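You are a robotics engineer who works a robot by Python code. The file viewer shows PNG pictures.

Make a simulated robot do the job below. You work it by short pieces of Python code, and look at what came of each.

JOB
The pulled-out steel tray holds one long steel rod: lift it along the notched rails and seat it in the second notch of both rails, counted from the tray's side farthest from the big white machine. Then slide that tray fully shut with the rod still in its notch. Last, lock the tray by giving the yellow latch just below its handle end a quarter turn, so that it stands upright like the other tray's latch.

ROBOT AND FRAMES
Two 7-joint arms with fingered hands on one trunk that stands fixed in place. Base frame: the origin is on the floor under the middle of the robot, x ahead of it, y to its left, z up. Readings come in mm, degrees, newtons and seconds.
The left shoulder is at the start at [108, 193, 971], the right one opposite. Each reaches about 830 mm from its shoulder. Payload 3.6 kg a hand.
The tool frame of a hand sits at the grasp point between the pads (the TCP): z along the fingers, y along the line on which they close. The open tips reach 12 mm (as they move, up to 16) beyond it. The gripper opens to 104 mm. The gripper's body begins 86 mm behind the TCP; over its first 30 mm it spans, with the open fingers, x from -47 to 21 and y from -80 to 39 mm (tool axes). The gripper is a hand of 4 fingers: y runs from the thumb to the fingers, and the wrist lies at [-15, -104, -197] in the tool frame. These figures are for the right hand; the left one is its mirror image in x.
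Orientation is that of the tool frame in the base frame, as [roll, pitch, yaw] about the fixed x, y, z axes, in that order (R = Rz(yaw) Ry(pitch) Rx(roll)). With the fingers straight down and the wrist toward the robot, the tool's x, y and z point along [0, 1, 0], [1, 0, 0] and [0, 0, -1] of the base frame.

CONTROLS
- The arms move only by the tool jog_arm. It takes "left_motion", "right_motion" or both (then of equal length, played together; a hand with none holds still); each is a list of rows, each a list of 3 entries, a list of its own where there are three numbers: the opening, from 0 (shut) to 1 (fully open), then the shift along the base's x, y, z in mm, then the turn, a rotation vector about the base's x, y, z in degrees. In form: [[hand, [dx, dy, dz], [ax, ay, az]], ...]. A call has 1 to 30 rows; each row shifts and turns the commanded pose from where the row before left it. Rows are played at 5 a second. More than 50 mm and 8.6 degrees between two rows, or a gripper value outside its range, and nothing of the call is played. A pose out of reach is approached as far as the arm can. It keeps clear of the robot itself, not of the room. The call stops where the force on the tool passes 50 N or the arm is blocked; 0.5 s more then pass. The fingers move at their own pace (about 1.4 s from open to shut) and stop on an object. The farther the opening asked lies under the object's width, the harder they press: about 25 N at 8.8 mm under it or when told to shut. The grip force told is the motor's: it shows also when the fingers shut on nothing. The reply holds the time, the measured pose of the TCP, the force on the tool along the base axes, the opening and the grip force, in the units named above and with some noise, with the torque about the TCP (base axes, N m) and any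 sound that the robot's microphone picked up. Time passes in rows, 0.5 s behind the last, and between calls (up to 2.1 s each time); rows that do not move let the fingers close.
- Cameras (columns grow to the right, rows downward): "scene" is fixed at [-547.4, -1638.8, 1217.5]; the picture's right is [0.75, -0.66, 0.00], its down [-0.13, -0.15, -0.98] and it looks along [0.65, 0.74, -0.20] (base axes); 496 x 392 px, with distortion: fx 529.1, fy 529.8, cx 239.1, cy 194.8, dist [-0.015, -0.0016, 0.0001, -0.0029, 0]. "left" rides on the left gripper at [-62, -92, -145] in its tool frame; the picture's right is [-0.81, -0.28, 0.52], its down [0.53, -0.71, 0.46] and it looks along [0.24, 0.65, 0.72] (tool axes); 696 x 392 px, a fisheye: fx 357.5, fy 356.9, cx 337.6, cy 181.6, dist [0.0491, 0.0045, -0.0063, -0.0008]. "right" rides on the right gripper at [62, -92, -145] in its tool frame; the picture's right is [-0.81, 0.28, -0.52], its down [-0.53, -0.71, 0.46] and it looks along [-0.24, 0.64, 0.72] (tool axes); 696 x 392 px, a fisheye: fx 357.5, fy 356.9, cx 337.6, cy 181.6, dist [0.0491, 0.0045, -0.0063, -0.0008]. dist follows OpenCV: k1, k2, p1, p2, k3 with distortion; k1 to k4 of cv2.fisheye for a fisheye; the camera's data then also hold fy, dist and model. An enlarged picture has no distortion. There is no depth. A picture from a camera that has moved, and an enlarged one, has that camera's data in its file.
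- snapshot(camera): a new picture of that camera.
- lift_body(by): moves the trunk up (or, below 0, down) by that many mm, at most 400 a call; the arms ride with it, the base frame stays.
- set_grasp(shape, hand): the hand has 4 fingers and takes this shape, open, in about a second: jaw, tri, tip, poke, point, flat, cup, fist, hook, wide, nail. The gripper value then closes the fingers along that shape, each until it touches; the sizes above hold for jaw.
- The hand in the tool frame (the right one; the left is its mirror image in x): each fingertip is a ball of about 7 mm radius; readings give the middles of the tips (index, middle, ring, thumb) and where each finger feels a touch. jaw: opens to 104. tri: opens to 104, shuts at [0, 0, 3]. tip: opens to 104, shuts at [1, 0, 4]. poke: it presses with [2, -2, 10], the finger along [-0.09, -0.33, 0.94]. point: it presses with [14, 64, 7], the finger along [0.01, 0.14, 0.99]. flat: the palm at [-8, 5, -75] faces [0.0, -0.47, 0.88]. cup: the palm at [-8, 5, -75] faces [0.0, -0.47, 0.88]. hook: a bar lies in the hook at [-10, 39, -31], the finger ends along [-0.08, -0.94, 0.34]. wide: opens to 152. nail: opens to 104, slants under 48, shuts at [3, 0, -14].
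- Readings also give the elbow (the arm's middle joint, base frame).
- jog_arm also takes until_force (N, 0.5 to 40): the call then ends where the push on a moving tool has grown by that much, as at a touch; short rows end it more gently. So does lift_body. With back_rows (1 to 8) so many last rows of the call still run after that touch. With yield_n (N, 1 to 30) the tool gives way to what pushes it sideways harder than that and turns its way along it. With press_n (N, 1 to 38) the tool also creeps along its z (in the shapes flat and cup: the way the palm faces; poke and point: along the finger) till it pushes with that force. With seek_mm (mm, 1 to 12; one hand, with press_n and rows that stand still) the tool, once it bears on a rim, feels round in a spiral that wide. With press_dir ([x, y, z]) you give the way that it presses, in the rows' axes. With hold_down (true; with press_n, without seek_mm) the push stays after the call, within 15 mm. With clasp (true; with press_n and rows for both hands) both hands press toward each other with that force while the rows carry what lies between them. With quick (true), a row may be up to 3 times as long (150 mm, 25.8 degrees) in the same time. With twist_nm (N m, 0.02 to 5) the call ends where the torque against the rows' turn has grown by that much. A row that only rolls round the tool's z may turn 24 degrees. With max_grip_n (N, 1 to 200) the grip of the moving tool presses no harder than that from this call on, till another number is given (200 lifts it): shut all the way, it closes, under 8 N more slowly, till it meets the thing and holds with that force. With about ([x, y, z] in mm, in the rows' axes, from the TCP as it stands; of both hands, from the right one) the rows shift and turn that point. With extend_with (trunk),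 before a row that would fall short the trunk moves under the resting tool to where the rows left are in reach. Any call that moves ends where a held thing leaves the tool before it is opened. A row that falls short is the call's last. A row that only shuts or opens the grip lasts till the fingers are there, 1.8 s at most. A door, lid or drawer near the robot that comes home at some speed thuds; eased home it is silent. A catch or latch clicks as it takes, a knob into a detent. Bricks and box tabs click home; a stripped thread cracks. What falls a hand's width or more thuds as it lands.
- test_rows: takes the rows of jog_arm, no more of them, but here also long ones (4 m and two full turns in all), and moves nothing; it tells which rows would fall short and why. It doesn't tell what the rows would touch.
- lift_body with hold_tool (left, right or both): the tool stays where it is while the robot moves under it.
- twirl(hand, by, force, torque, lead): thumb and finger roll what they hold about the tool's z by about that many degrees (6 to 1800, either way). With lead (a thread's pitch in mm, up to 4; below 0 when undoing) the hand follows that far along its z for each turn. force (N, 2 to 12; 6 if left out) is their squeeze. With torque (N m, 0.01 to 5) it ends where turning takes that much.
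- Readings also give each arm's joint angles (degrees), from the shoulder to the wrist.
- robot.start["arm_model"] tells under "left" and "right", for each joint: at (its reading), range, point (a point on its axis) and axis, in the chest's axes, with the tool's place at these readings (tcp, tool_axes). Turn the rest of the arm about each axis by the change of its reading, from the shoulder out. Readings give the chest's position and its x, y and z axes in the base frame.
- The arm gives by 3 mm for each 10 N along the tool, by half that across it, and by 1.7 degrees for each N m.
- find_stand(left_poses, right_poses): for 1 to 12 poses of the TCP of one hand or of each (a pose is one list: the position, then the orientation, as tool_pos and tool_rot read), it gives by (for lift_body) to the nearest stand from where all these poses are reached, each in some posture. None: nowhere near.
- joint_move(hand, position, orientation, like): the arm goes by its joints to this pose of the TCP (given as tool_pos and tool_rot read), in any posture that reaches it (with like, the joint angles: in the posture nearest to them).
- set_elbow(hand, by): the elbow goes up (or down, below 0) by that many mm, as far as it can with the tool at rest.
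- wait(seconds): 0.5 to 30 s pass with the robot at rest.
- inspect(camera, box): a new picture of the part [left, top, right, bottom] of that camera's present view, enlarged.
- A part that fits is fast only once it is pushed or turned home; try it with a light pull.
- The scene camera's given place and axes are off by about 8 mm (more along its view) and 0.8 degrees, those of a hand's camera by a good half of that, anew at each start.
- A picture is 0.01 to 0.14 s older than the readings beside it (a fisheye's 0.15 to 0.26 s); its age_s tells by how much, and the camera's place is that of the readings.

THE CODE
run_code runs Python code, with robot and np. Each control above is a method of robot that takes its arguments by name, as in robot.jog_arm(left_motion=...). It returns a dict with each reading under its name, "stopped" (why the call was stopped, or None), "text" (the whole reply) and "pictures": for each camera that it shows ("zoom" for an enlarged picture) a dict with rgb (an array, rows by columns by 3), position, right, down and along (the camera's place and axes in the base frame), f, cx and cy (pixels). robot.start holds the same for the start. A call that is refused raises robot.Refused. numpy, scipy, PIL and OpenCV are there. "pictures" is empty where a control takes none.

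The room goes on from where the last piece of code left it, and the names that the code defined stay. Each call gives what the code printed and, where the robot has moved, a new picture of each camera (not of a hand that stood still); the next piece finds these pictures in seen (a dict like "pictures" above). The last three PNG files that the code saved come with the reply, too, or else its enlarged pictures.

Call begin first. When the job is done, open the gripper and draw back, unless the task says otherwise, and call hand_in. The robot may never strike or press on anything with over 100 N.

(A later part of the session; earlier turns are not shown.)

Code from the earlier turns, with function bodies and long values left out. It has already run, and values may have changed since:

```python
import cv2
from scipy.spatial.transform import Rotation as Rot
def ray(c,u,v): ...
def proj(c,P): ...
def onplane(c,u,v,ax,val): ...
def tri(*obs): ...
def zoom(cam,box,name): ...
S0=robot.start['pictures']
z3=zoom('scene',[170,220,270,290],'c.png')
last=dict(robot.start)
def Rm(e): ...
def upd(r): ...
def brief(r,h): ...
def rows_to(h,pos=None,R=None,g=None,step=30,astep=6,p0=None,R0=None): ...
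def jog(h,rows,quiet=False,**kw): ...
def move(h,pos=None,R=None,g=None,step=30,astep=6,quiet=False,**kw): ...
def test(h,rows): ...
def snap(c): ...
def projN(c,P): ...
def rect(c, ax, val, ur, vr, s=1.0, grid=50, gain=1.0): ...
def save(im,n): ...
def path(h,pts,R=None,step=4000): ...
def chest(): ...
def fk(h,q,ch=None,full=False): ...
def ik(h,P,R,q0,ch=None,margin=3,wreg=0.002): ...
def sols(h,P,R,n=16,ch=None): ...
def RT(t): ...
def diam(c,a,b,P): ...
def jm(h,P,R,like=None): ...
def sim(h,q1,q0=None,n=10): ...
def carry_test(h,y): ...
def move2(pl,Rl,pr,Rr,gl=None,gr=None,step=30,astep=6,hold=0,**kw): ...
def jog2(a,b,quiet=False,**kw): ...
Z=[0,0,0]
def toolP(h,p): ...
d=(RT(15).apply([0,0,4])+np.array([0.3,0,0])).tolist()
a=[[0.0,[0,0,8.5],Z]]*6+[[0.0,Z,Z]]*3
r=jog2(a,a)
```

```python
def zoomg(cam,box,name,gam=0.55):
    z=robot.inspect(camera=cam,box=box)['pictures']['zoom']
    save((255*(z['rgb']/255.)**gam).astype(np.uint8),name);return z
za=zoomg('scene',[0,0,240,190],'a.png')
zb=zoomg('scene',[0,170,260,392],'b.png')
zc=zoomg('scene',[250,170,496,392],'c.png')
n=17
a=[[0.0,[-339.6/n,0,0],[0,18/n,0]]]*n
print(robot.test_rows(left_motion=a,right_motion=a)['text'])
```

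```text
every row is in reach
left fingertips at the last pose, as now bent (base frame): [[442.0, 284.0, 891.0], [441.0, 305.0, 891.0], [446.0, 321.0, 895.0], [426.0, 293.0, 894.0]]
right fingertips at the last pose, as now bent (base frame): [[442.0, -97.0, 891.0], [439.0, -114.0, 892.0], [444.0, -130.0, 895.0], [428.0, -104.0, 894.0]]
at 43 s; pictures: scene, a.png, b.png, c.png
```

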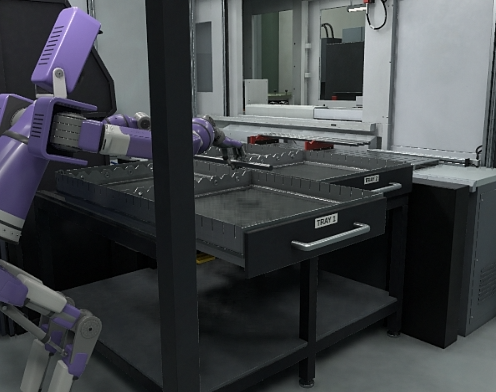

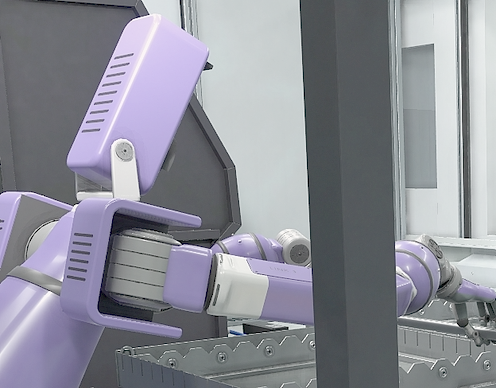

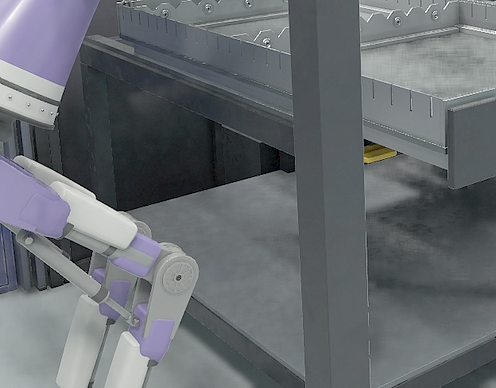

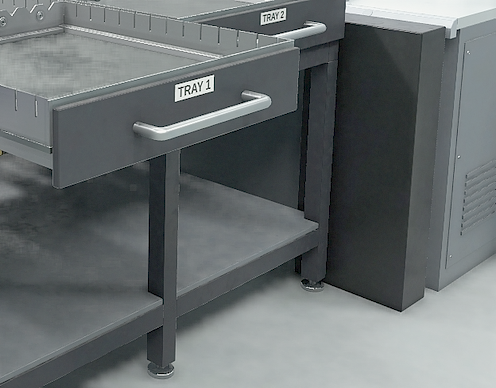

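```python
print(onplane(S0['scene'],20,335,2,0))
def rodpos(h): return toolP(h,[0,0.5,-14])
print(rodpos('left'),rodpos('right'))
n=16
a=[[0.0,[-225/n,0,0],[0,10/n,0]]]*n+[[0.0,Z,Z]]*2
r=jog2(a,a)
for k in ('left_touch','right_touch','left_mean force','right_mean force'):print(k,r.get(k))
print(rodpos('left'),rodpos('right'))
```

```text
[254.8 931.8   0. ]
[772.2 294.4 904.7] [ 771.2 -101.6  906.9]
t 47.3 stop None | left pos [549.5, 294.6, 894.8] rot [175.0, -0.1, 90.1] F [0.5, 1.8, -12.5] T [-0.11, 0.04, 0.0] w 6.8 gf 25.2 q [85.3, 68.9, -44.2, 117.9, 54.1, -72.8, 43.7] elb [201.7, 477.0, 1015.1]
   > left joints allow a turn about the tool's z of: [200.0, -130.0]
   > right joints allow a turn about the tool's z of: [110.0, -220.0]
t 47.3 stop None | right pos [548.5, -103.8, 894.4] rot [174.8, -0.1, 90.1] F [-0.7, -2.3, -10.9] T [0.1, -0.03, -0.01] w 4.9 gf 24.9 q [101.2, 40.8, -63.2, 120.7, 40.5, -93.3, 66.5] elb [325.1, -376.1, 995.7]
   > left joints allow a turn about the tool's z of: [200.0, -130.0]
   > right joints allow a turn about the tool's z of: [110.0, -220.0]
left_touch [[-7.0, 13.0, -13.1], [11.2, 7.9, -6.5], [26.5, 9.5, -7.1], [-1.4, -6.6, -10.1]]
right_touch [[8.3, 13.4, -12.8], [-10.9, 8.3, -6.5], [-27.4, 10.0, -7.2], [1.0, -6.8, -11.4]]
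left_mean force [-0.06, 0.47, -12.13]
right_mean force [0.03, -0.33, -11.55]
[548.8 294.6 908.8] [ 547.7 -103.8  908.4]
at 47 s; pictures: scene, right, left
```

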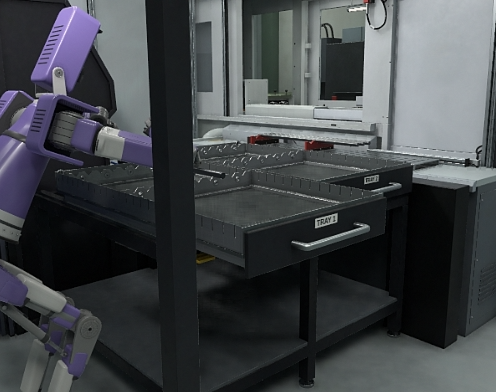

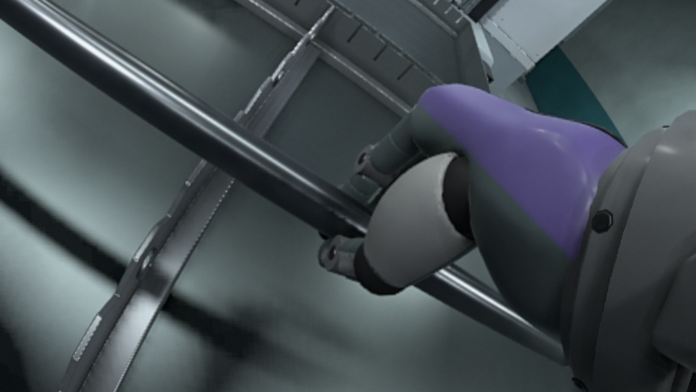

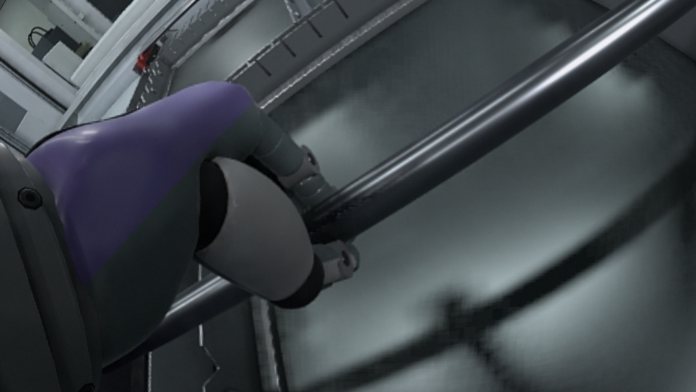

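```python
n=10
a=[[0.0,[-116.5/n,0,0],[0,7/n,0]]]*n+[[0.0,Z,Z]]*2
r=jog2(a,a)
for k in ('left_touch','right_touch','left_mean force','right_mean force'):print(k,r.get(k))
print(rodpos('left'),rodpos('right'))
R7=snap('right');L7=snap('left')
save(np.vstack([rect(R7,1,-22,(0,300,600),(2,930,790),3,grid=20,gain=1.5),rect(L7,1,440,(0,300,600),(2,930,790),3,grid=20,gain=1.5)]),'a.png')
zoom('scene',[55,150,175,240],'b.png')
```

```text
t 50.2 stop None | left pos [432.8, 293.8, 894.5] rot [-178.2, 0.1, 90.0] F [0.2, -3.3, -11.9] T [-0.01, 0.08, -0.05] w 5.6 gf 25.3 q [79.1, 88.3, -41.7, 137.1, 64.7, -70.3, 52.4] elb [119.7, 503.7, 1078.6]
   > left joints allow a turn about the tool's z of: [220.0, -50.0]
   > right joints allow a turn about the tool's z of: [80.0, -250.0]
t 50.2 stop None | right pos [431.6, -102.7, 896.3] rot [-178.3, -0.2, 90.1] F [-0.2, 2.6, -11.0] T [0.03, -0.03, -0.03] w 5.4 gf 24.8 q [102.7, 44.7, -64.2, 140.4, 51.7, -105.6, 81.0] elb [313.7, -396.1, 1006.7]
   > left joints allow a turn about the tool's z of: [220.0, -50.0]
   > right joints allow a turn about the tool's z of: [80.0, -250.0]
left_touch [[-3.8, 12.6, -14.0], [11.5, 5.0, -6.4], [28.2, 9.0, -7.9], [1.4, -7.6, -10.2]]
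right_touch [[8.4, 14.3, -13.1], [-9.9, 7.2, -6.5], [-26.9, 9.9, -7.6], [0.7, -5.6, -11.0]]
left_mean force [0.06, -0.56, -12.29]
right_mean force [-0.66, 0.91, -11.86]
[433.7 293.8 908.5] [ 432.5 -102.7  910.3]
at 50 s; pictures: scene, right, left, a.png, b.png
```

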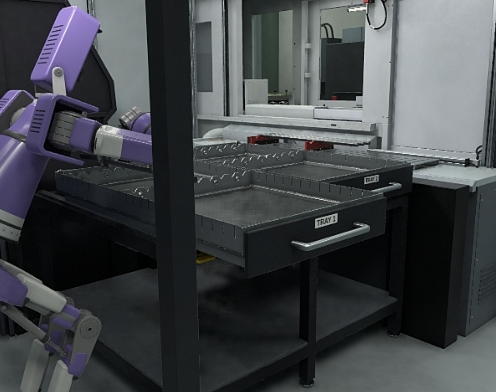

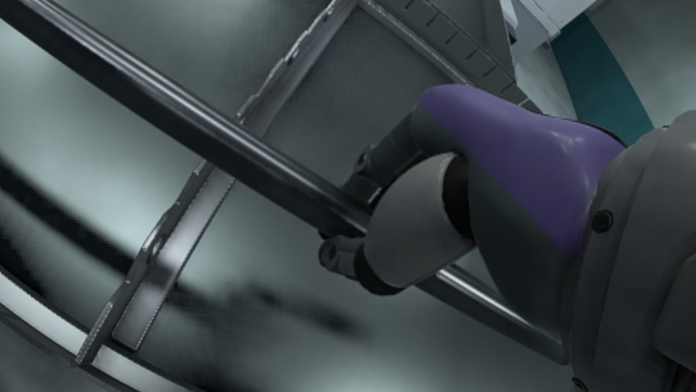

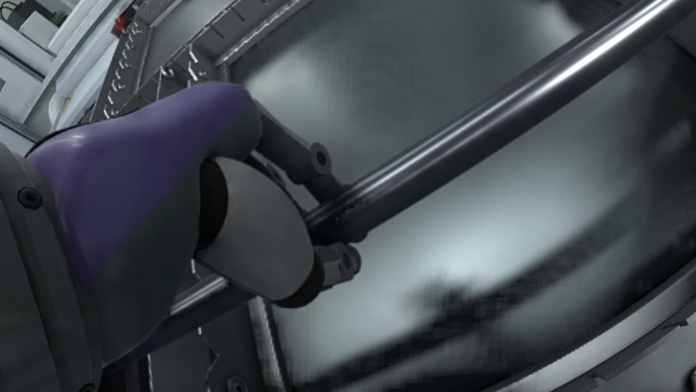

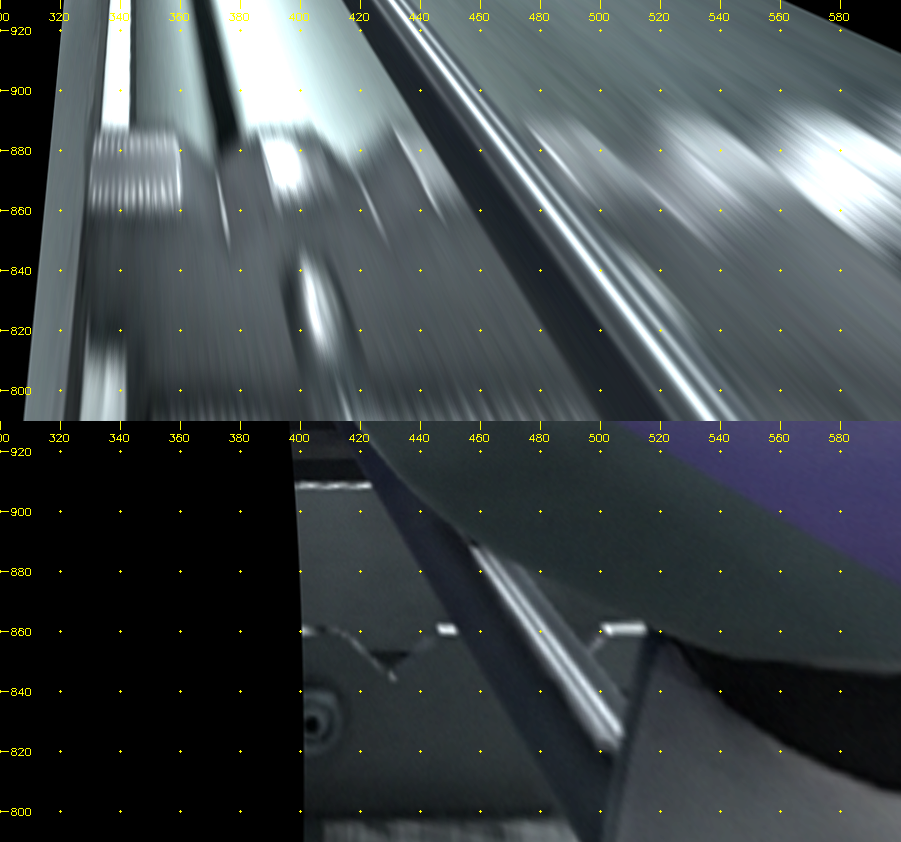

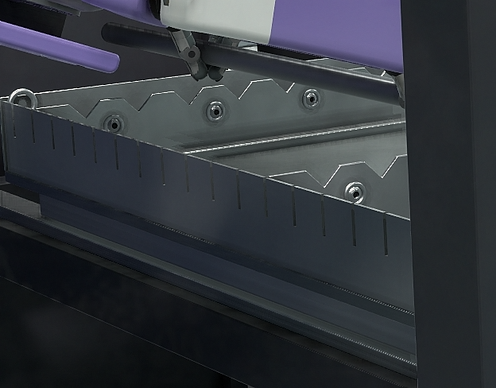

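```python
a=[[0.0,[-0.3,0,-7.0],Z]]*5+[[0.0,Z,Z]]*3
b=[[0.0,[-0.15,0,-7.3],Z]]*5+[[0.0,Z,Z]]*3
r=jog2(a,b)
for k in ('left_mean force','right_mean force'):print(k,r.get(k))
print(rodpos('left'),rodpos('right'))
zoomg('scene',[55,150,175,240],'b.png',0.7)
zoomg('right',[60,100,300,380],'a.png',0.7)
zoomg('left',[100,250,280,392],'c.png',0.6)
```

```text
t 51.9 stop None | left pos [430.5, 293.2, 860.2] rot [-178.2, 0.2, 90.1] F [0.1, -1.3, -11.7] T [-0.07, 0.05, 0.14] w 3.9 gf 24.5 q [74.4, 89.0, -45.4, 137.3, 57.8, -64.9, 55.2] elb [118.9, 504.2, 1073.5]
   > left joints allow a turn about the tool's z of: [220.0, -50.0]
   > right joints allow a turn about the tool's z of: [80.0, -250.0]
t 51.9 stop None | right pos [430.7, -102.9, 858.1] rot [-178.3, -0.2, 90.0] F [-0.5, 0.8, -11.5] T [0.09, -0.01, 0.03] w 6.0 gf 24.3 q [98.2, 46.1, -68.6, 140.6, 44.4, -101.9, 81.4] elb [301.0, -394.8, 989.2]
   > left joints allow a turn about the tool's z of: [220.0, -50.0]
   > right joints allow a turn about the tool's z of: [80.0, -250.0]
left_mean force [0.22, -0.43, -12.19]
right_mean force [-0.47, 0.14, -12.06]
[431.4 293.3 874.2] [ 431.6 -102.9  872.1]
at 52 s; pictures: scene, right, left, b.png, a.png, c.png
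```

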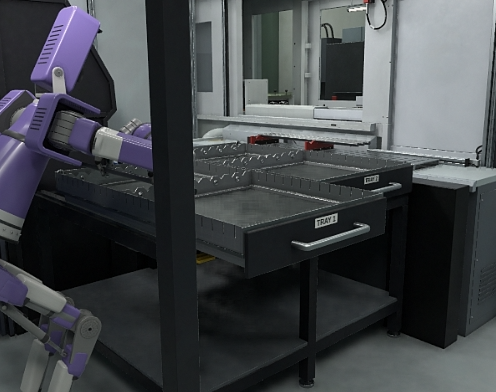

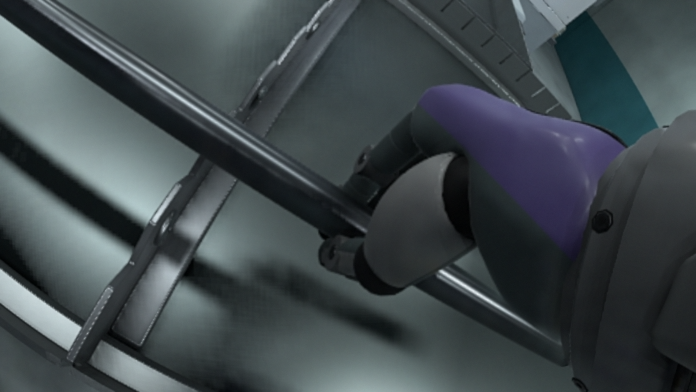

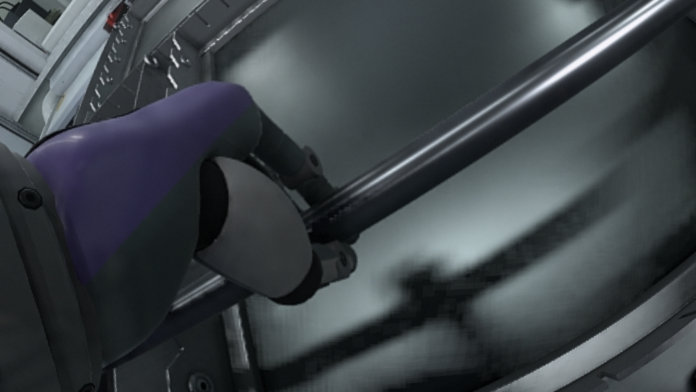

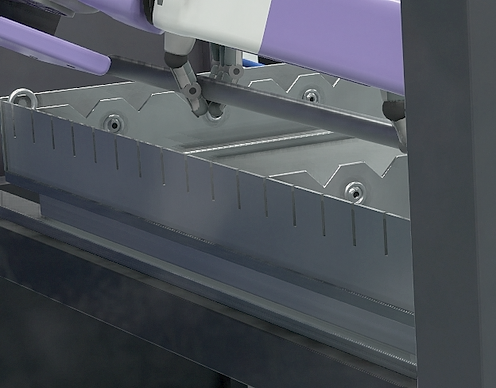

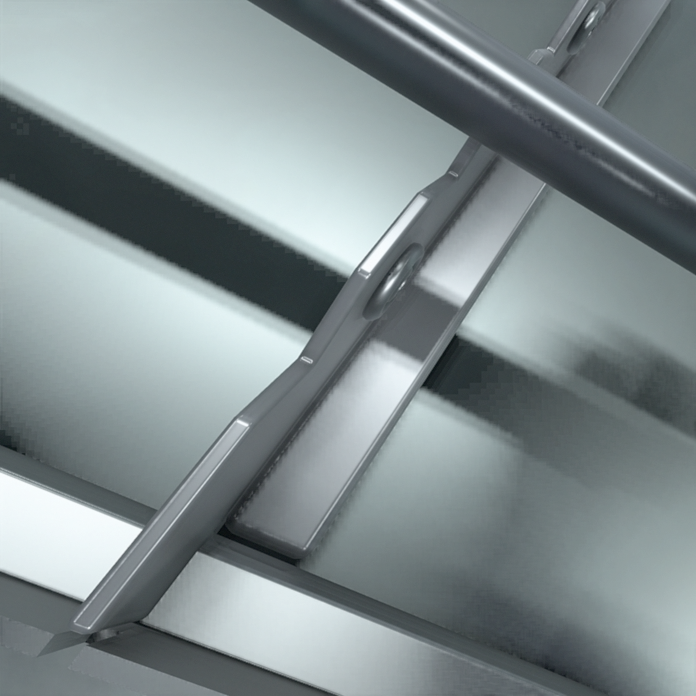

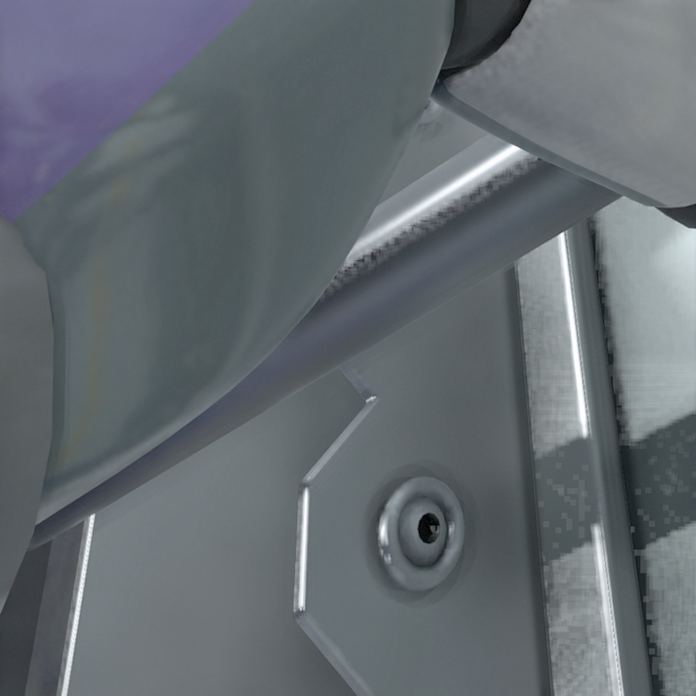

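```python
for i in range(8):
    fl=last['left_mean force'][2];fr=last['right_mean force'][2]
    if fl>-2.5 and fr>-2.5: break
    s=4 if i<2 else 2.5
    a=[[0.0,[0,0,-s if fl<-2.5 else 0],Z]]+[[0.0,Z,Z]]*4
    b=[[0.0,[0,0,-s if fr<-2.5 else 0],Z]]+[[0.0,Z,Z]]*4
    r=jog2(a,b,quiet=True)
    print(r['stopped'],rodpos('left'),rodpos('right'),r['left_mean force'],r['right_mean force'],r['left_grip_width'],r['right_grip_width'])
    if r['stopped']:break
zoomg('scene',[55,150,175,240],'b.png',0.7)
```

```text
None [430.8 293.7 869.7] [ 431.7 -102.5  869.1] [-0.08, 0.51, -12.18] [-0.34, -0.13, -11.65] 4.3 5.9
None [430.6 292.9 865.6] [ 431.6 -102.3  865.4] [0.14, -0.47, -12.46] [0.11, 0.46, -11.28] 4.8 5.7
None [431.3 293.7 863.6] [ 430.2 -102.7  861.4] [-0.16, -1.45, -12.3] [0.29, 1.52, -11.54] 4.0 4.9
None [430.9 293.6 860.9] [ 432.1 -103.4  860.8] [-0.06, -1.37, -12.34] [0.28, 1.29, -11.38] 3.8 4.8
None [431.4 294.3 859.6] [ 431.4 -102.9  856.8] [-0.28, -1.38, -12.31] [0.21, 1.33, -11.23] 3.8 3.8
None [431.2 293.5 855.9] [ 431.2 -102.5  854. ] [-0.11, -2.21, -12.02] [0.29, 1.67, -11.5] 3.7 3.2
None [432.1 295.  853.3] [ 431.9 -103.2  852.3] [-0.59, 2.01, -12.37] [0.47, -2.14, -11.56] 3.5 2.3
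None [432.6 293.4 852. ] [ 431.5 -102.5  850.1] [-0.09, 1.1, -12.06] [0.14, -1.07, -11.78] 3.5 2.7
at 62 s; pictures: scene, right, left, b.png
```

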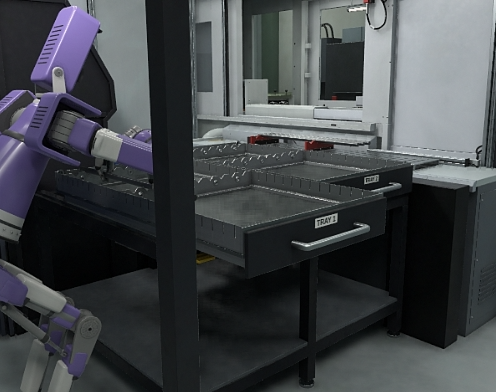

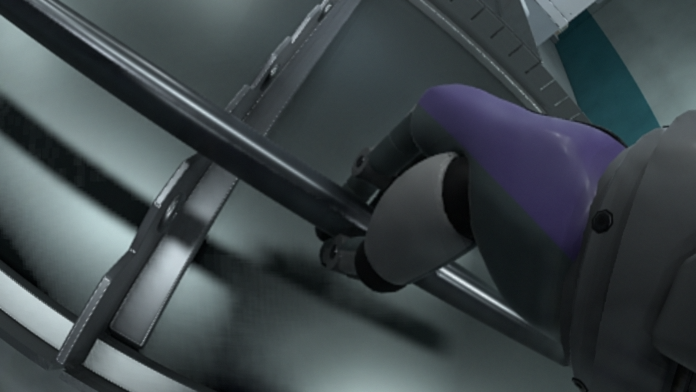

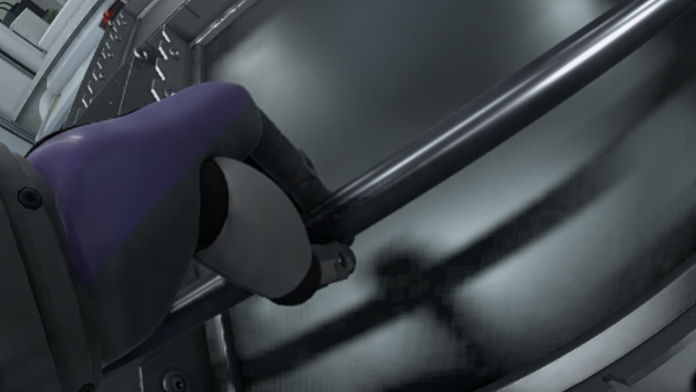

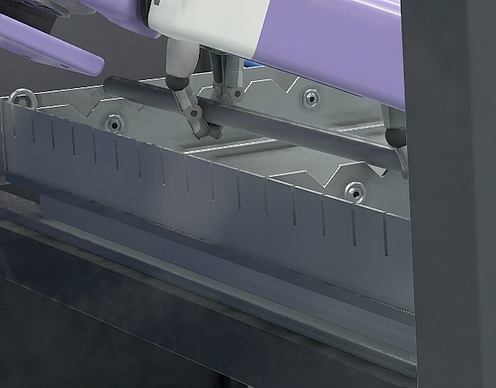

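```python
for i in range(8):
    fl=last['left_mean force'][2];fr=last['right_mean force'][2]
    if fl>-2.5 and fr>-2.5: break
    s=2.5
    a=[[0.0,[0,0,-s if fl<-2.5 else 0],Z]]+[[0.0,Z,Z]]*4
    b=[[0.0,[0,0,-s if fr<-2.5 else 0],Z]]+[[0.0,Z,Z]]*4
    r=jog2(a,b,quiet=True)
    print(r['stopped'],rodpos('left'),rodpos('right'),r['left_mean force'],r['right_mean force'],r['left_grip_width'],r['right_grip_width'])
    if r['stopped']:break
for k in ('left_touch','right_touch'):print(k,r.get(k))
zoomg('scene',[55,150,175,240],'b.png',0.7)
```

```text
None [432.  293.8 850. ] [ 432.6 -101.7  847.5] [-0.14, 0.26, -12.56] [0.34, -0.43, -11.69] 3.5 1.5
None [431.8 293.5 847.1] [ 431.5 -102.8  844.6] [-1.56, 0.25, -9.47] [0.21, -0.04, -12.02] 3.5 1.8
None [430.4 294.1 845.5] [ 429.5 -102.2  844.2] [-0.17, 0.63, -6.05] [1.35, -0.63, -5.88] 3.5 2.4
None [430.9 295.2 843.6] [ 431.1 -102.9  843.6] [0.06, 2.43, -2.44] [1.81, 0.81, -0.26] 1.6 2.9
left_touch [[-11.0, 12.2, -16.5], None, [28.3, 8.6, -11.2], [1.9, -6.2, -11.2]]
right_touch [[8.2, 12.1, -16.4], [-5.7, 12.3, -14.0], None, [1.3, -9.4, -19.5]]
at 67 s; pictures: scene, right, left, b.png
```

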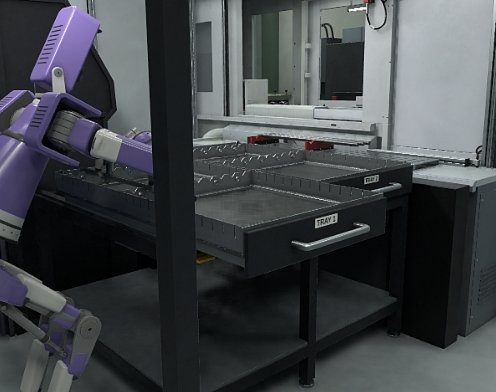

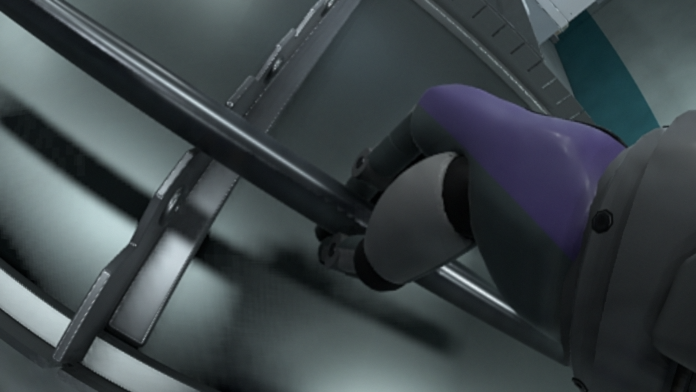

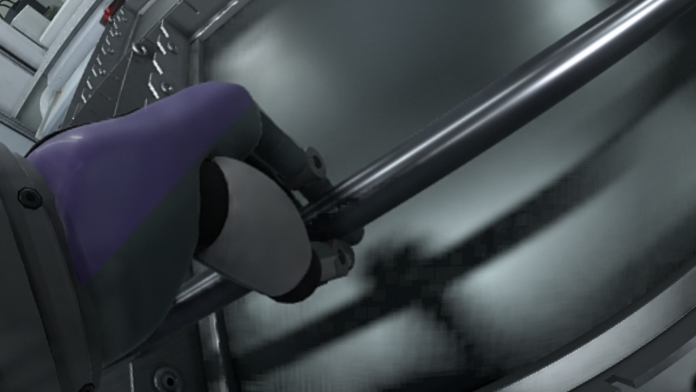

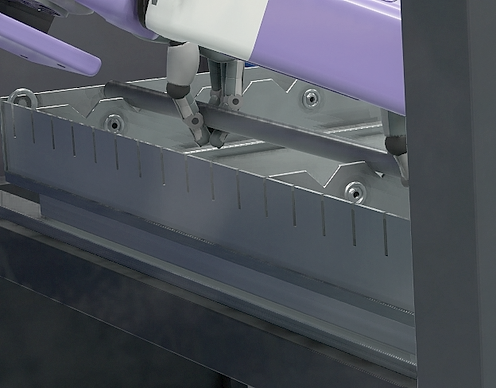

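```python
a=[[g,Z,Z] for g in (0.08,0.16,0.25,0.35,0.5,0.62)]+[[0.62,Z,Z]]*2
r=jog2(a,a)
print(r.get('left_touch'),r.get('right_touch'))
a=[[0.62,[0,0,10],Z]]*9
r=jog2(a,a,until_force=5)
zoomg('scene',[55,150,175,240],'b.png',0.7)
zoomg('right',[60,100,300,380],'a.png',0.7)
```

```text
t 72.8 stop None | left pos [430.1, 295.6, 829.5] rot [-177.9, 0.2, 90.0] F [-1.3, 0.3, -0.6] T [-0.02, 0.01, -0.02] w 61.7 gf 0.0 q [70.6, 87.8, -48.0, 136.1, 51.9, -62.0, 57.0] elb [121.8, 506.4, 1066.6]
   > left joints allow a turn about the tool's z of: [220.0, -110.0]
   > right joints allow a turn about the tool's z of: [80.0, -250.0]
t 72.8 stop None | right pos [429.8, -103.4, 830.7] rot [-178.3, 0.0, 90.2] F [-0.7, 0.4, -0.4] T [0.02, 0.0, 0.0] w 61.8 gf 0.1 q [94.2, 46.6, -71.2, 139.6, 38.5, -99.0, 80.9] elb [294.1, -397.6, 973.7]
   > left joints allow a turn about the tool's z of: [220.0, -110.0]
   > right joints allow a turn about the tool's z of: [80.0, -250.0]
None None
t 76.9 stop None | left pos [430.1, 294.0, 915.5] rot [-177.9, 0.2, 90.0] F [0.0, 0.1, -0.2] T [-0.01, 0.01, -0.01] w 61.7 gf 0.0 q [79.9, 87.7, -37.8, 136.6, 68.6, -74.0, 50.7] elb [122.7, 506.1, 1080.7]
   > left joints allow a turn about the tool's z of: [220.0, -40.0]
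   > right joints allow a turn about the tool's z of: [120.0, -250.0]
t 76.9 stop None | right pos [429.7, -102.4, 915.3] rot [-178.3, 0.0, 90.2] F [1.3, -0.3, -0.5] T [0.0, -0.01, -0.04] w 61.8 gf 0.1 q [108.8, 45.3, -66.6, 140.3, 56.5, -104.8, 83.1] elb [316.9, -395.4, 1032.6]
   > left joints allow a turn about the tool's z of: [220.0, -40.0]
   > right joints allow a turn about the tool's z of: [120.0, -250.0]
at 77 s; pictures: scene, right, left, b.png, a.png
```

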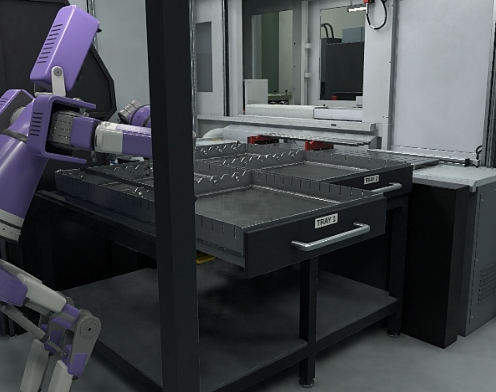

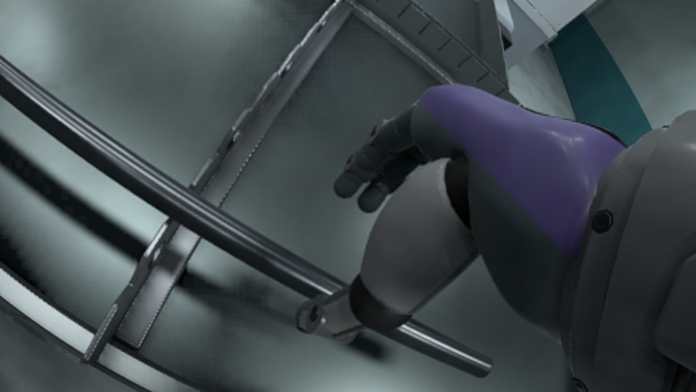

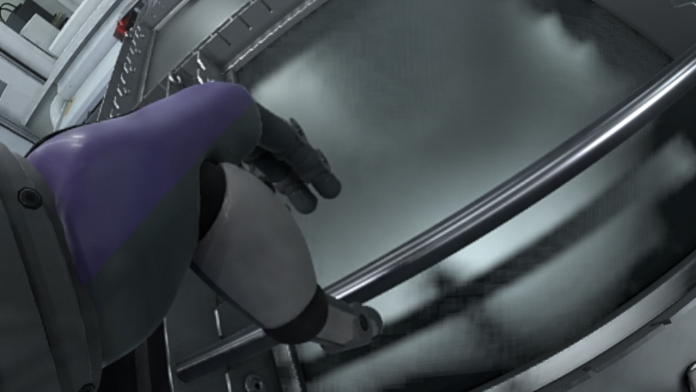

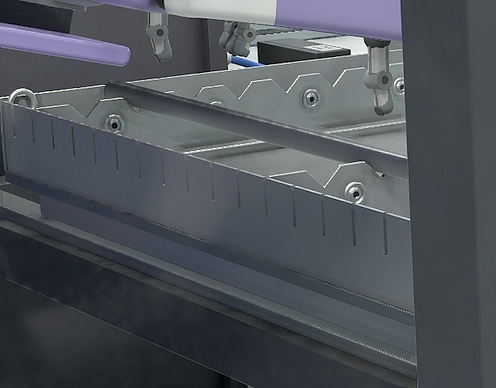

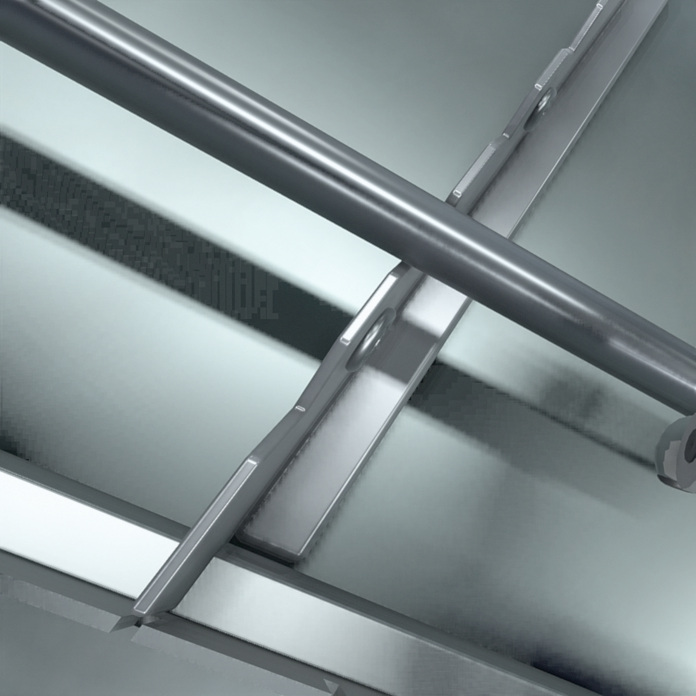

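```python
r=move2([520,300,1100],RT(10),[520,-250,1020],RT(10),0.62,0.62,step=25)
def RY(yaw,t=0): return Rot.from_rotvec([0,0,yaw],degrees=True)*RT(t)   # yaw 0: wrist toward robot; -90: wrist toward +y
rows=rows_to('right',[480,-620,1000],RY(-60,10),step=25,astep=5)
test('right',rows)
```

```text
t 79.2 stop None | left pos [520.0, 299.7, 1100.2] rot [170.1, -0.1, 89.9] F [-0.7, -0.6, -0.5] T [0.05, -0.04, 0.0] w 61.7 gf 0.1 q [108.2, 62.4, -30.9, 114.3, 67.8, -99.7, 36.1] elb [242.7, 461.6, 1073.4]
   > left joints allow a turn about the tool's z of: [150.0, -90.0]
   > right joints allow a turn about the tool's z of: [130.0, -210.0]
t 79.2 stop None | right pos [519.8, -251.4, 1019.2] rot [170.0, -0.1, 89.9] F [0.9, 0.2, 0.2] T [0.01, -0.02, 0.03] w 61.8 gf 0.1 q [111.0, 68.5, -52.8, 125.9, 63.2, -85.4, 52.0] elb [223.2, -475.7, 1076.9]
   > left joints allow a turn about the tool's z of: [150.0, -90.0]
   > right joints allow a turn about the tool's z of: [130.0, -210.0]
every row is in reach
right fingertips at the last pose, as now bent (base frame): [[505.0, -650.0, 1003.0], [490.0, -658.0, 1004.0], [475.0, -666.0, 1007.0], [461.0, -585.0, 990.0]]
at 79 s; pictures: scene, right, left
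```

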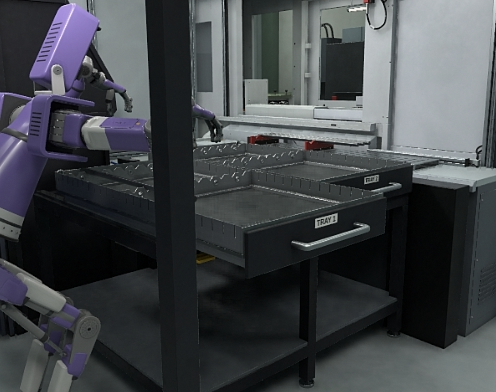

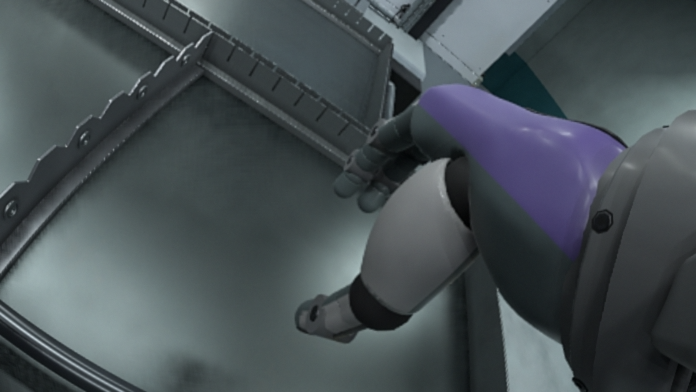

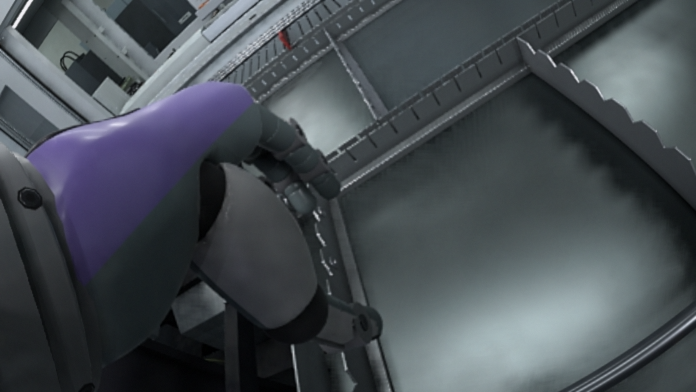

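```python
rows=rows_to('right',[480,-420,1060],RY(-105,30),step=25,astep=6)
t=test('right',rows)
if 'every row' in t['text']: r=jog('right',rows)
```

```text
right hand would fall short: row 13, 14, 15, 16, 17, 18 (row 13: joint 1, 6 at its end (1 is at the shoulder); short by 10.0 mm and 6.0 degrees; another posture of the arm reaches the last pose; with extend_with the robot looks for a place from which the rows are in reach)
right fingertips at the last pose, as now bent (base frame): [[477.0, -455.0, 1077.0], [461.0, -451.0, 1078.0], [445.0, -445.0, 1080.0], [490.0, -387.0, 1038.0]]
at 79 s; pictures: scene
```

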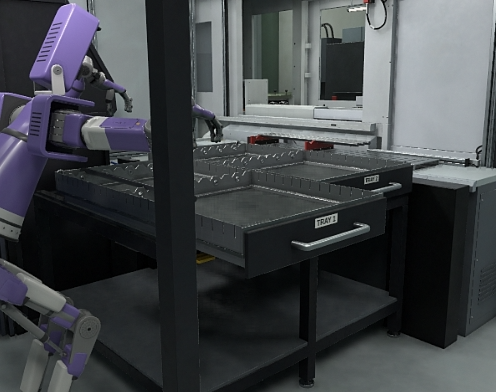

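```python
for P,R in (([450,-500,1020],RY(-100,15)),([450,-500,1020],RY(-90,15)),([450,-500,1020],RY(-80,15))):
    rows=rows_to('right',P,R,step=25,astep=6)
    t=test('right',rows)
    if 'every row' in t['text']:
        r=jog('right',rows);break
```

```text
right hand would fall short: row 15, 16, 17 (row 15: joint 1, 6 at its end (1 is at the shoulder); short by 16.0 mm and 6.0 degrees; another posture of the arm reaches the last pose; with extend_with the robot looks for a place from which the rows are in reach)
right fingertips at the last pose, as now bent (base frame): [[450.0, -537.0, 1026.0], [433.0, -534.0, 1027.0], [417.0, -531.0, 1029.0], [458.0, -461.0, 1006.0]]
right hand would fall short: row 15, 16 (row 15: joint 1, 6 at its end (1 is at the shoulder); short by 5.0 mm and 2.0 degrees; another posture of the arm reaches the last pose; with extend_with the robot looks for a place from which the rows are in reach)
right fingertips at the last pose, as now bent (base frame): [[456.0, -537.0, 1026.0], [439.0, -537.0, 1027.0], [422.0, -536.0, 1029.0], [450.0, -460.0, 1006.0]]
every row is in reach
right fingertips at the last pose, as now bent (base frame): [[463.0, -536.0, 1027.0], [446.0, -539.0, 1028.0], [430.0, -541.0, 1031.0], [444.0, -462.0, 1007.0]]
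t 82.5 stop None | right pos [449.9, -500.2, 1020.0] rot [165.3, -0.1, 9.9] F [0.6, -0.2, 0.3] T [0.01, 0.02, -0.01] w 61.8 gf 0.0 q [161.4, 78.5, -113.8, 114.1, 50.3, -115.4, 98.6] elb [159.1, -493.1, 1130.5]
   > right joints allow a turn about the tool's z of: [0.0, -210.0]
at 82 s; pictures: scene, right
```

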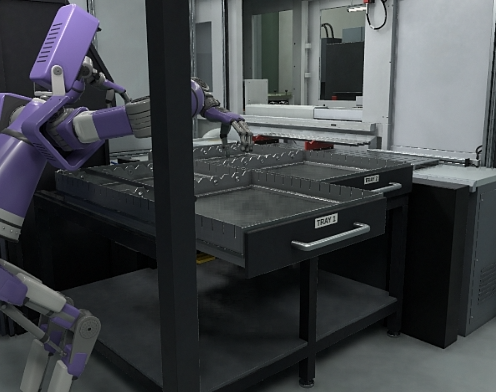

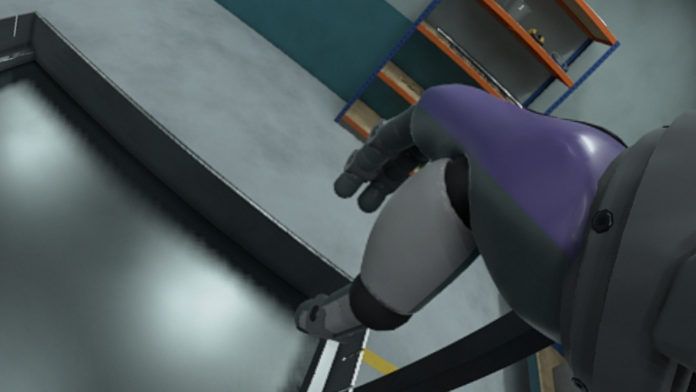

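```python
R8=seen['right']
def hd(c,u,v):
    o,d=ray(c,u,v);return o[:2],d[:2]/np.linalg.norm(d[:2])
def inter(a,b):
    t=np.linalg.solve(np.c_[a[1],-b[1]],b[0]-a[0]);return a[0]+a[1]*t[0]
for p in ((440,352),(510,313),(470,385),(545,343)):
    print(p,[inter(hd(R8,*p),hd(S0['scene'],u,195)) for u in (154,194)])
zh=zoomg('scene',[235,175,415,290],'a.png',0.7)
print(tri((S0['scene'],384,191),(R8,32,13)))
print(tri((z3,357,58),(R8,352,282)))
save(rect(R8,2,858,(0,250,1000),(1,-300,-900),1.2,gain=1.4),'b.png')
```

```text
(440, 352) [array([ -161. , -1022.4]), array([ 105.4, -754.2])]
(510, 313) [array([ -174.3, -1043.5]), array([  92. , -772.3])]
(470, 385) [array([  29.3, -718.7]), array([ 263.5, -539.9])]
(545, 343) [array([  10.4, -748.8]), array([ 250.2, -557.9])]
(array([ 937.4, -666.1,  865.7]), [18.4, 18.4])
(array([ 357.7, -641.4,  858.9]), [12.2, 12.2])
at 82 s; pictures: a.png, b.png
```

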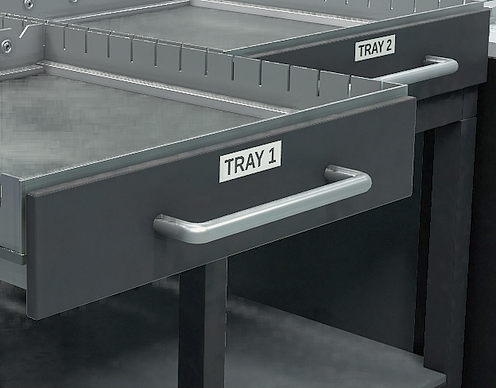

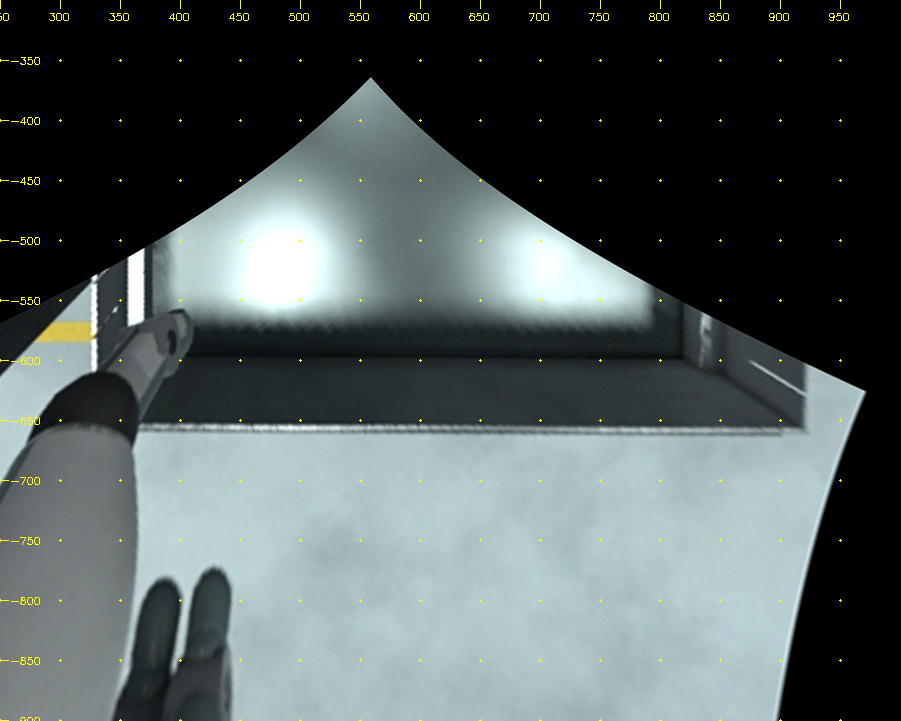

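```python
print(onplane(zh,22,179,1,-657),onplane(zh,408,84,1,-657))
for p in ((163,225),(335,174),(35,195),(35,318),(415,98),(413,195)): print(p,onplane(zh,*p,1,-672))
a=onplane(zh,163,225,1,-672)
for p in ((198,234),(365,182)): print(p,onplane(zh,*p,2,a[2]),onplane(zh,*p,0,a[0]))
for p in ((490,10),(428,61),(452,66)): print(p,onplane(zh,*p,2,850),onplane(zh,*p,2,a[2]+5))
print('latch',onplane(z3,222,206,1,-380),onplane(z3,140,228,1,-380),onplane(z3,222,206,1,-420))
```

```text
[ 331.6 -657.   864.3] [ 963.6 -657.   872. ]
(163, 225) [ 511.8 -672.   786.7]
(335, 174) [ 802.  -672.   789.8]
(35, 195) [ 334.5 -672.   851.3]
(35, 318) [ 335. -672.  730.]
(415, 98) [ 957.1 -672.   857.8]
(413, 195) [ 964.8 -672.   734.7]
(198, 234) [ 515.2 -716.4  786.7] [ 511.8 -719.3  788.1]
(365, 182) [ 808.1 -709.   786.7] [ 511.8 -912.3  880.9]
(490, 10) [1737.8 -310.   850. ] [2100.2  -99.3  791.7]
(428, 61) [1224.4 -517.8  850. ] [1505.4 -340.1  791.7]
(452, 66) [1215.7 -561.5  850. ] [1495.3 -390.7  791.7]
latch [ 459.2 -380.   686.7] [ 393.5 -380.   686.6] [ 427.2 -420.   703.5]
at 82 s; pictures: none, as the robot has not moved
```

```python
def RX(a): return Rot.from_rotvec([a,0,0],degrees=True)
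RP=RX(-10)*RY(-22,0)
print(RP.as_matrix().round(2).tolist())
r=move('right',[480,-560,1040],RP,g=0.0,step=25)
r=upd(robot.lift_body(by=-70));brief(r,'right');brief(r,'left');print(chest()[0])
rows=path('right',[[515,-750,900],[515,-750,770],[515,-600,770],[515,-410,770]],RP)
test('right',rows)
q=np.array(last['right_joint angles'])
for P in [[515,-750,900],[515,-750,770],[515,-600,770],[515,-410,770]]:
    q,e=ik('right',np.array(P,float),RP,q,wreg=0.02);pts=fk('right',q,full=True)[2];print(P,q,round(e,1),pts[3],pts[5])
```

```text
[[0.37, 0.93, 0.0], [0.91, -0.37, -0.17], [-0.16, 0.07, -0.98]]
t 84.9 stop None | right pos [480.5, -559.7, 1040.8] rot [175.7, 9.3, 68.0] F [-0.1, 0.6, -2.0] T [0.01, 0.01, 0.01] w 7.2 gf 0.0 q [162.1, 88.5, -102.0, 95.2, 67.8, -82.4, 21.5] elb [117.7, -504.4, 1100.5]
   > right joints allow a turn about the tool's z of: [120.0, -90.0]
t 86.5 stop None | right pos [480.6, -559.4, 969.8] rot [176.1, 9.2, 67.9] F [0.1, -0.2, -0.5] T [-0.06, -0.03, -0.03] w 0.0 gf 24.9 q [160.4, 90.8, -96.1, 97.5, 67.7, -83.4, 21.5] elb [120.0, -503.1, 1026.2]
t 86.5 stop None | left pos [520.6, 300.2, 1031.1] rot [169.9, -0.1, 90.1] F [0.0, -0.3, -0.1] T [0.02, -0.02, -0.01] w 61.7 gf 0.1 q [104.7, 56.7, -18.1, 116.9, 63.8, -108.2, 33.9] elb [275.3, 448.2, 974.0]
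[  81.8    0.3 1027.6]
every row is in reach
right fingertips at the last pose, as now bent (base frame): [[520.0, -406.0, 766.0], [514.0, -422.0, 770.0], [508.0, -437.0, 776.0], [514.0, -412.0, 770.0]]
[515, -750, 900] [117.9  67.6 -34.9  30.5  55.8 -67.9 -27.7] 0.0 [ 234.4 -474.3 1017.8] [ 412.5 -690.9 1089.8]
[515, -750, 770] [ 89.2  66.3 -21.5  32.7  63.6 -53.7 -27.7] 0.0 [ 221.1 -473.8  954.1] [ 412.5 -690.9  959.8]
[515, -600, 770] [ 56.6  88.8 -28.3  87.8  61.2 -47.5  30.1] 0.0 [ 128.9 -504.  1004.6] [ 412.5 -540.9  959.8]
[515, -410, 770] [ 89.3  81.3 -59.8 118.7  41.5 -73.3  62.5] 0.0 [ 163.6 -497.   983. ] [ 412.5 -350.9  959.8]
at 86 s; pictures: scene, right, left
```

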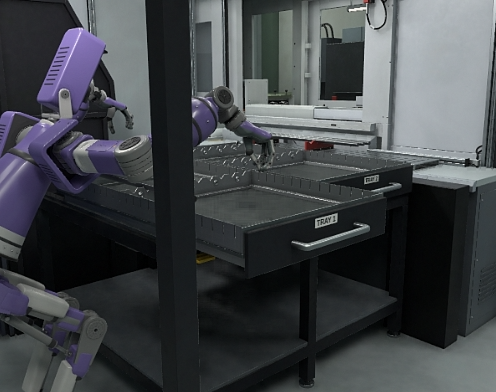

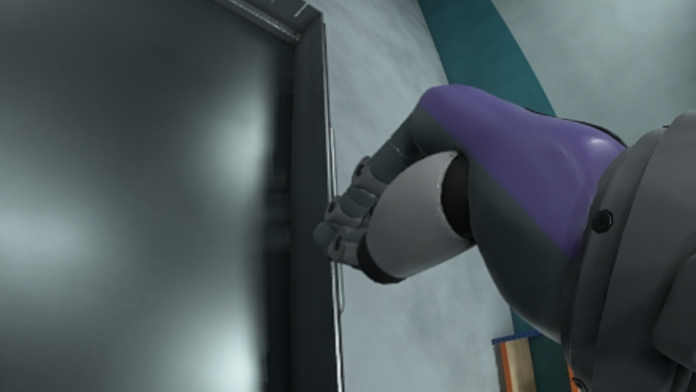

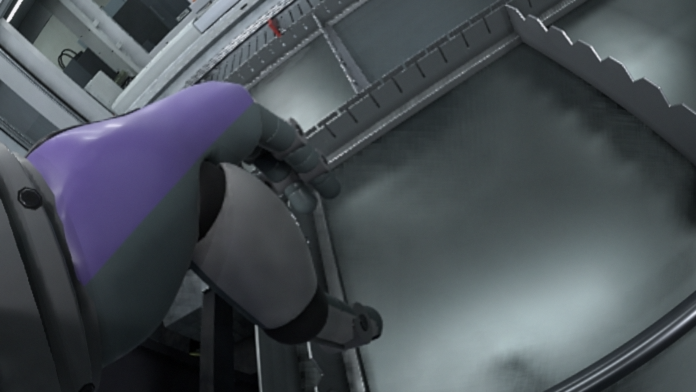

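```python
R9=seen['right']
r=move('right',[515,-750,915],RP,g=0.0,step=20)
R10=snap('right')
zR10=zoomg('right',[150,20,450,392],'a.png',0.7)
```

```text
t 91.4 stop None | right pos [515.8, -747.5, 917.1] rot [176.0, 9.2, 67.8] F [0.5, -0.3, 0.8] T [0.0, 0.07, 0.0] w 0.0 gf 24.5 q [147.2, 71.4, -98.9, 31.0, 91.2, -59.1, -23.9] elb [219.0, -478.7, 1057.6]
   > right joints allow a turn about the tool's z of: [80.0, 0.0]
at 91 s; pictures: scene, right, left, a.png
```

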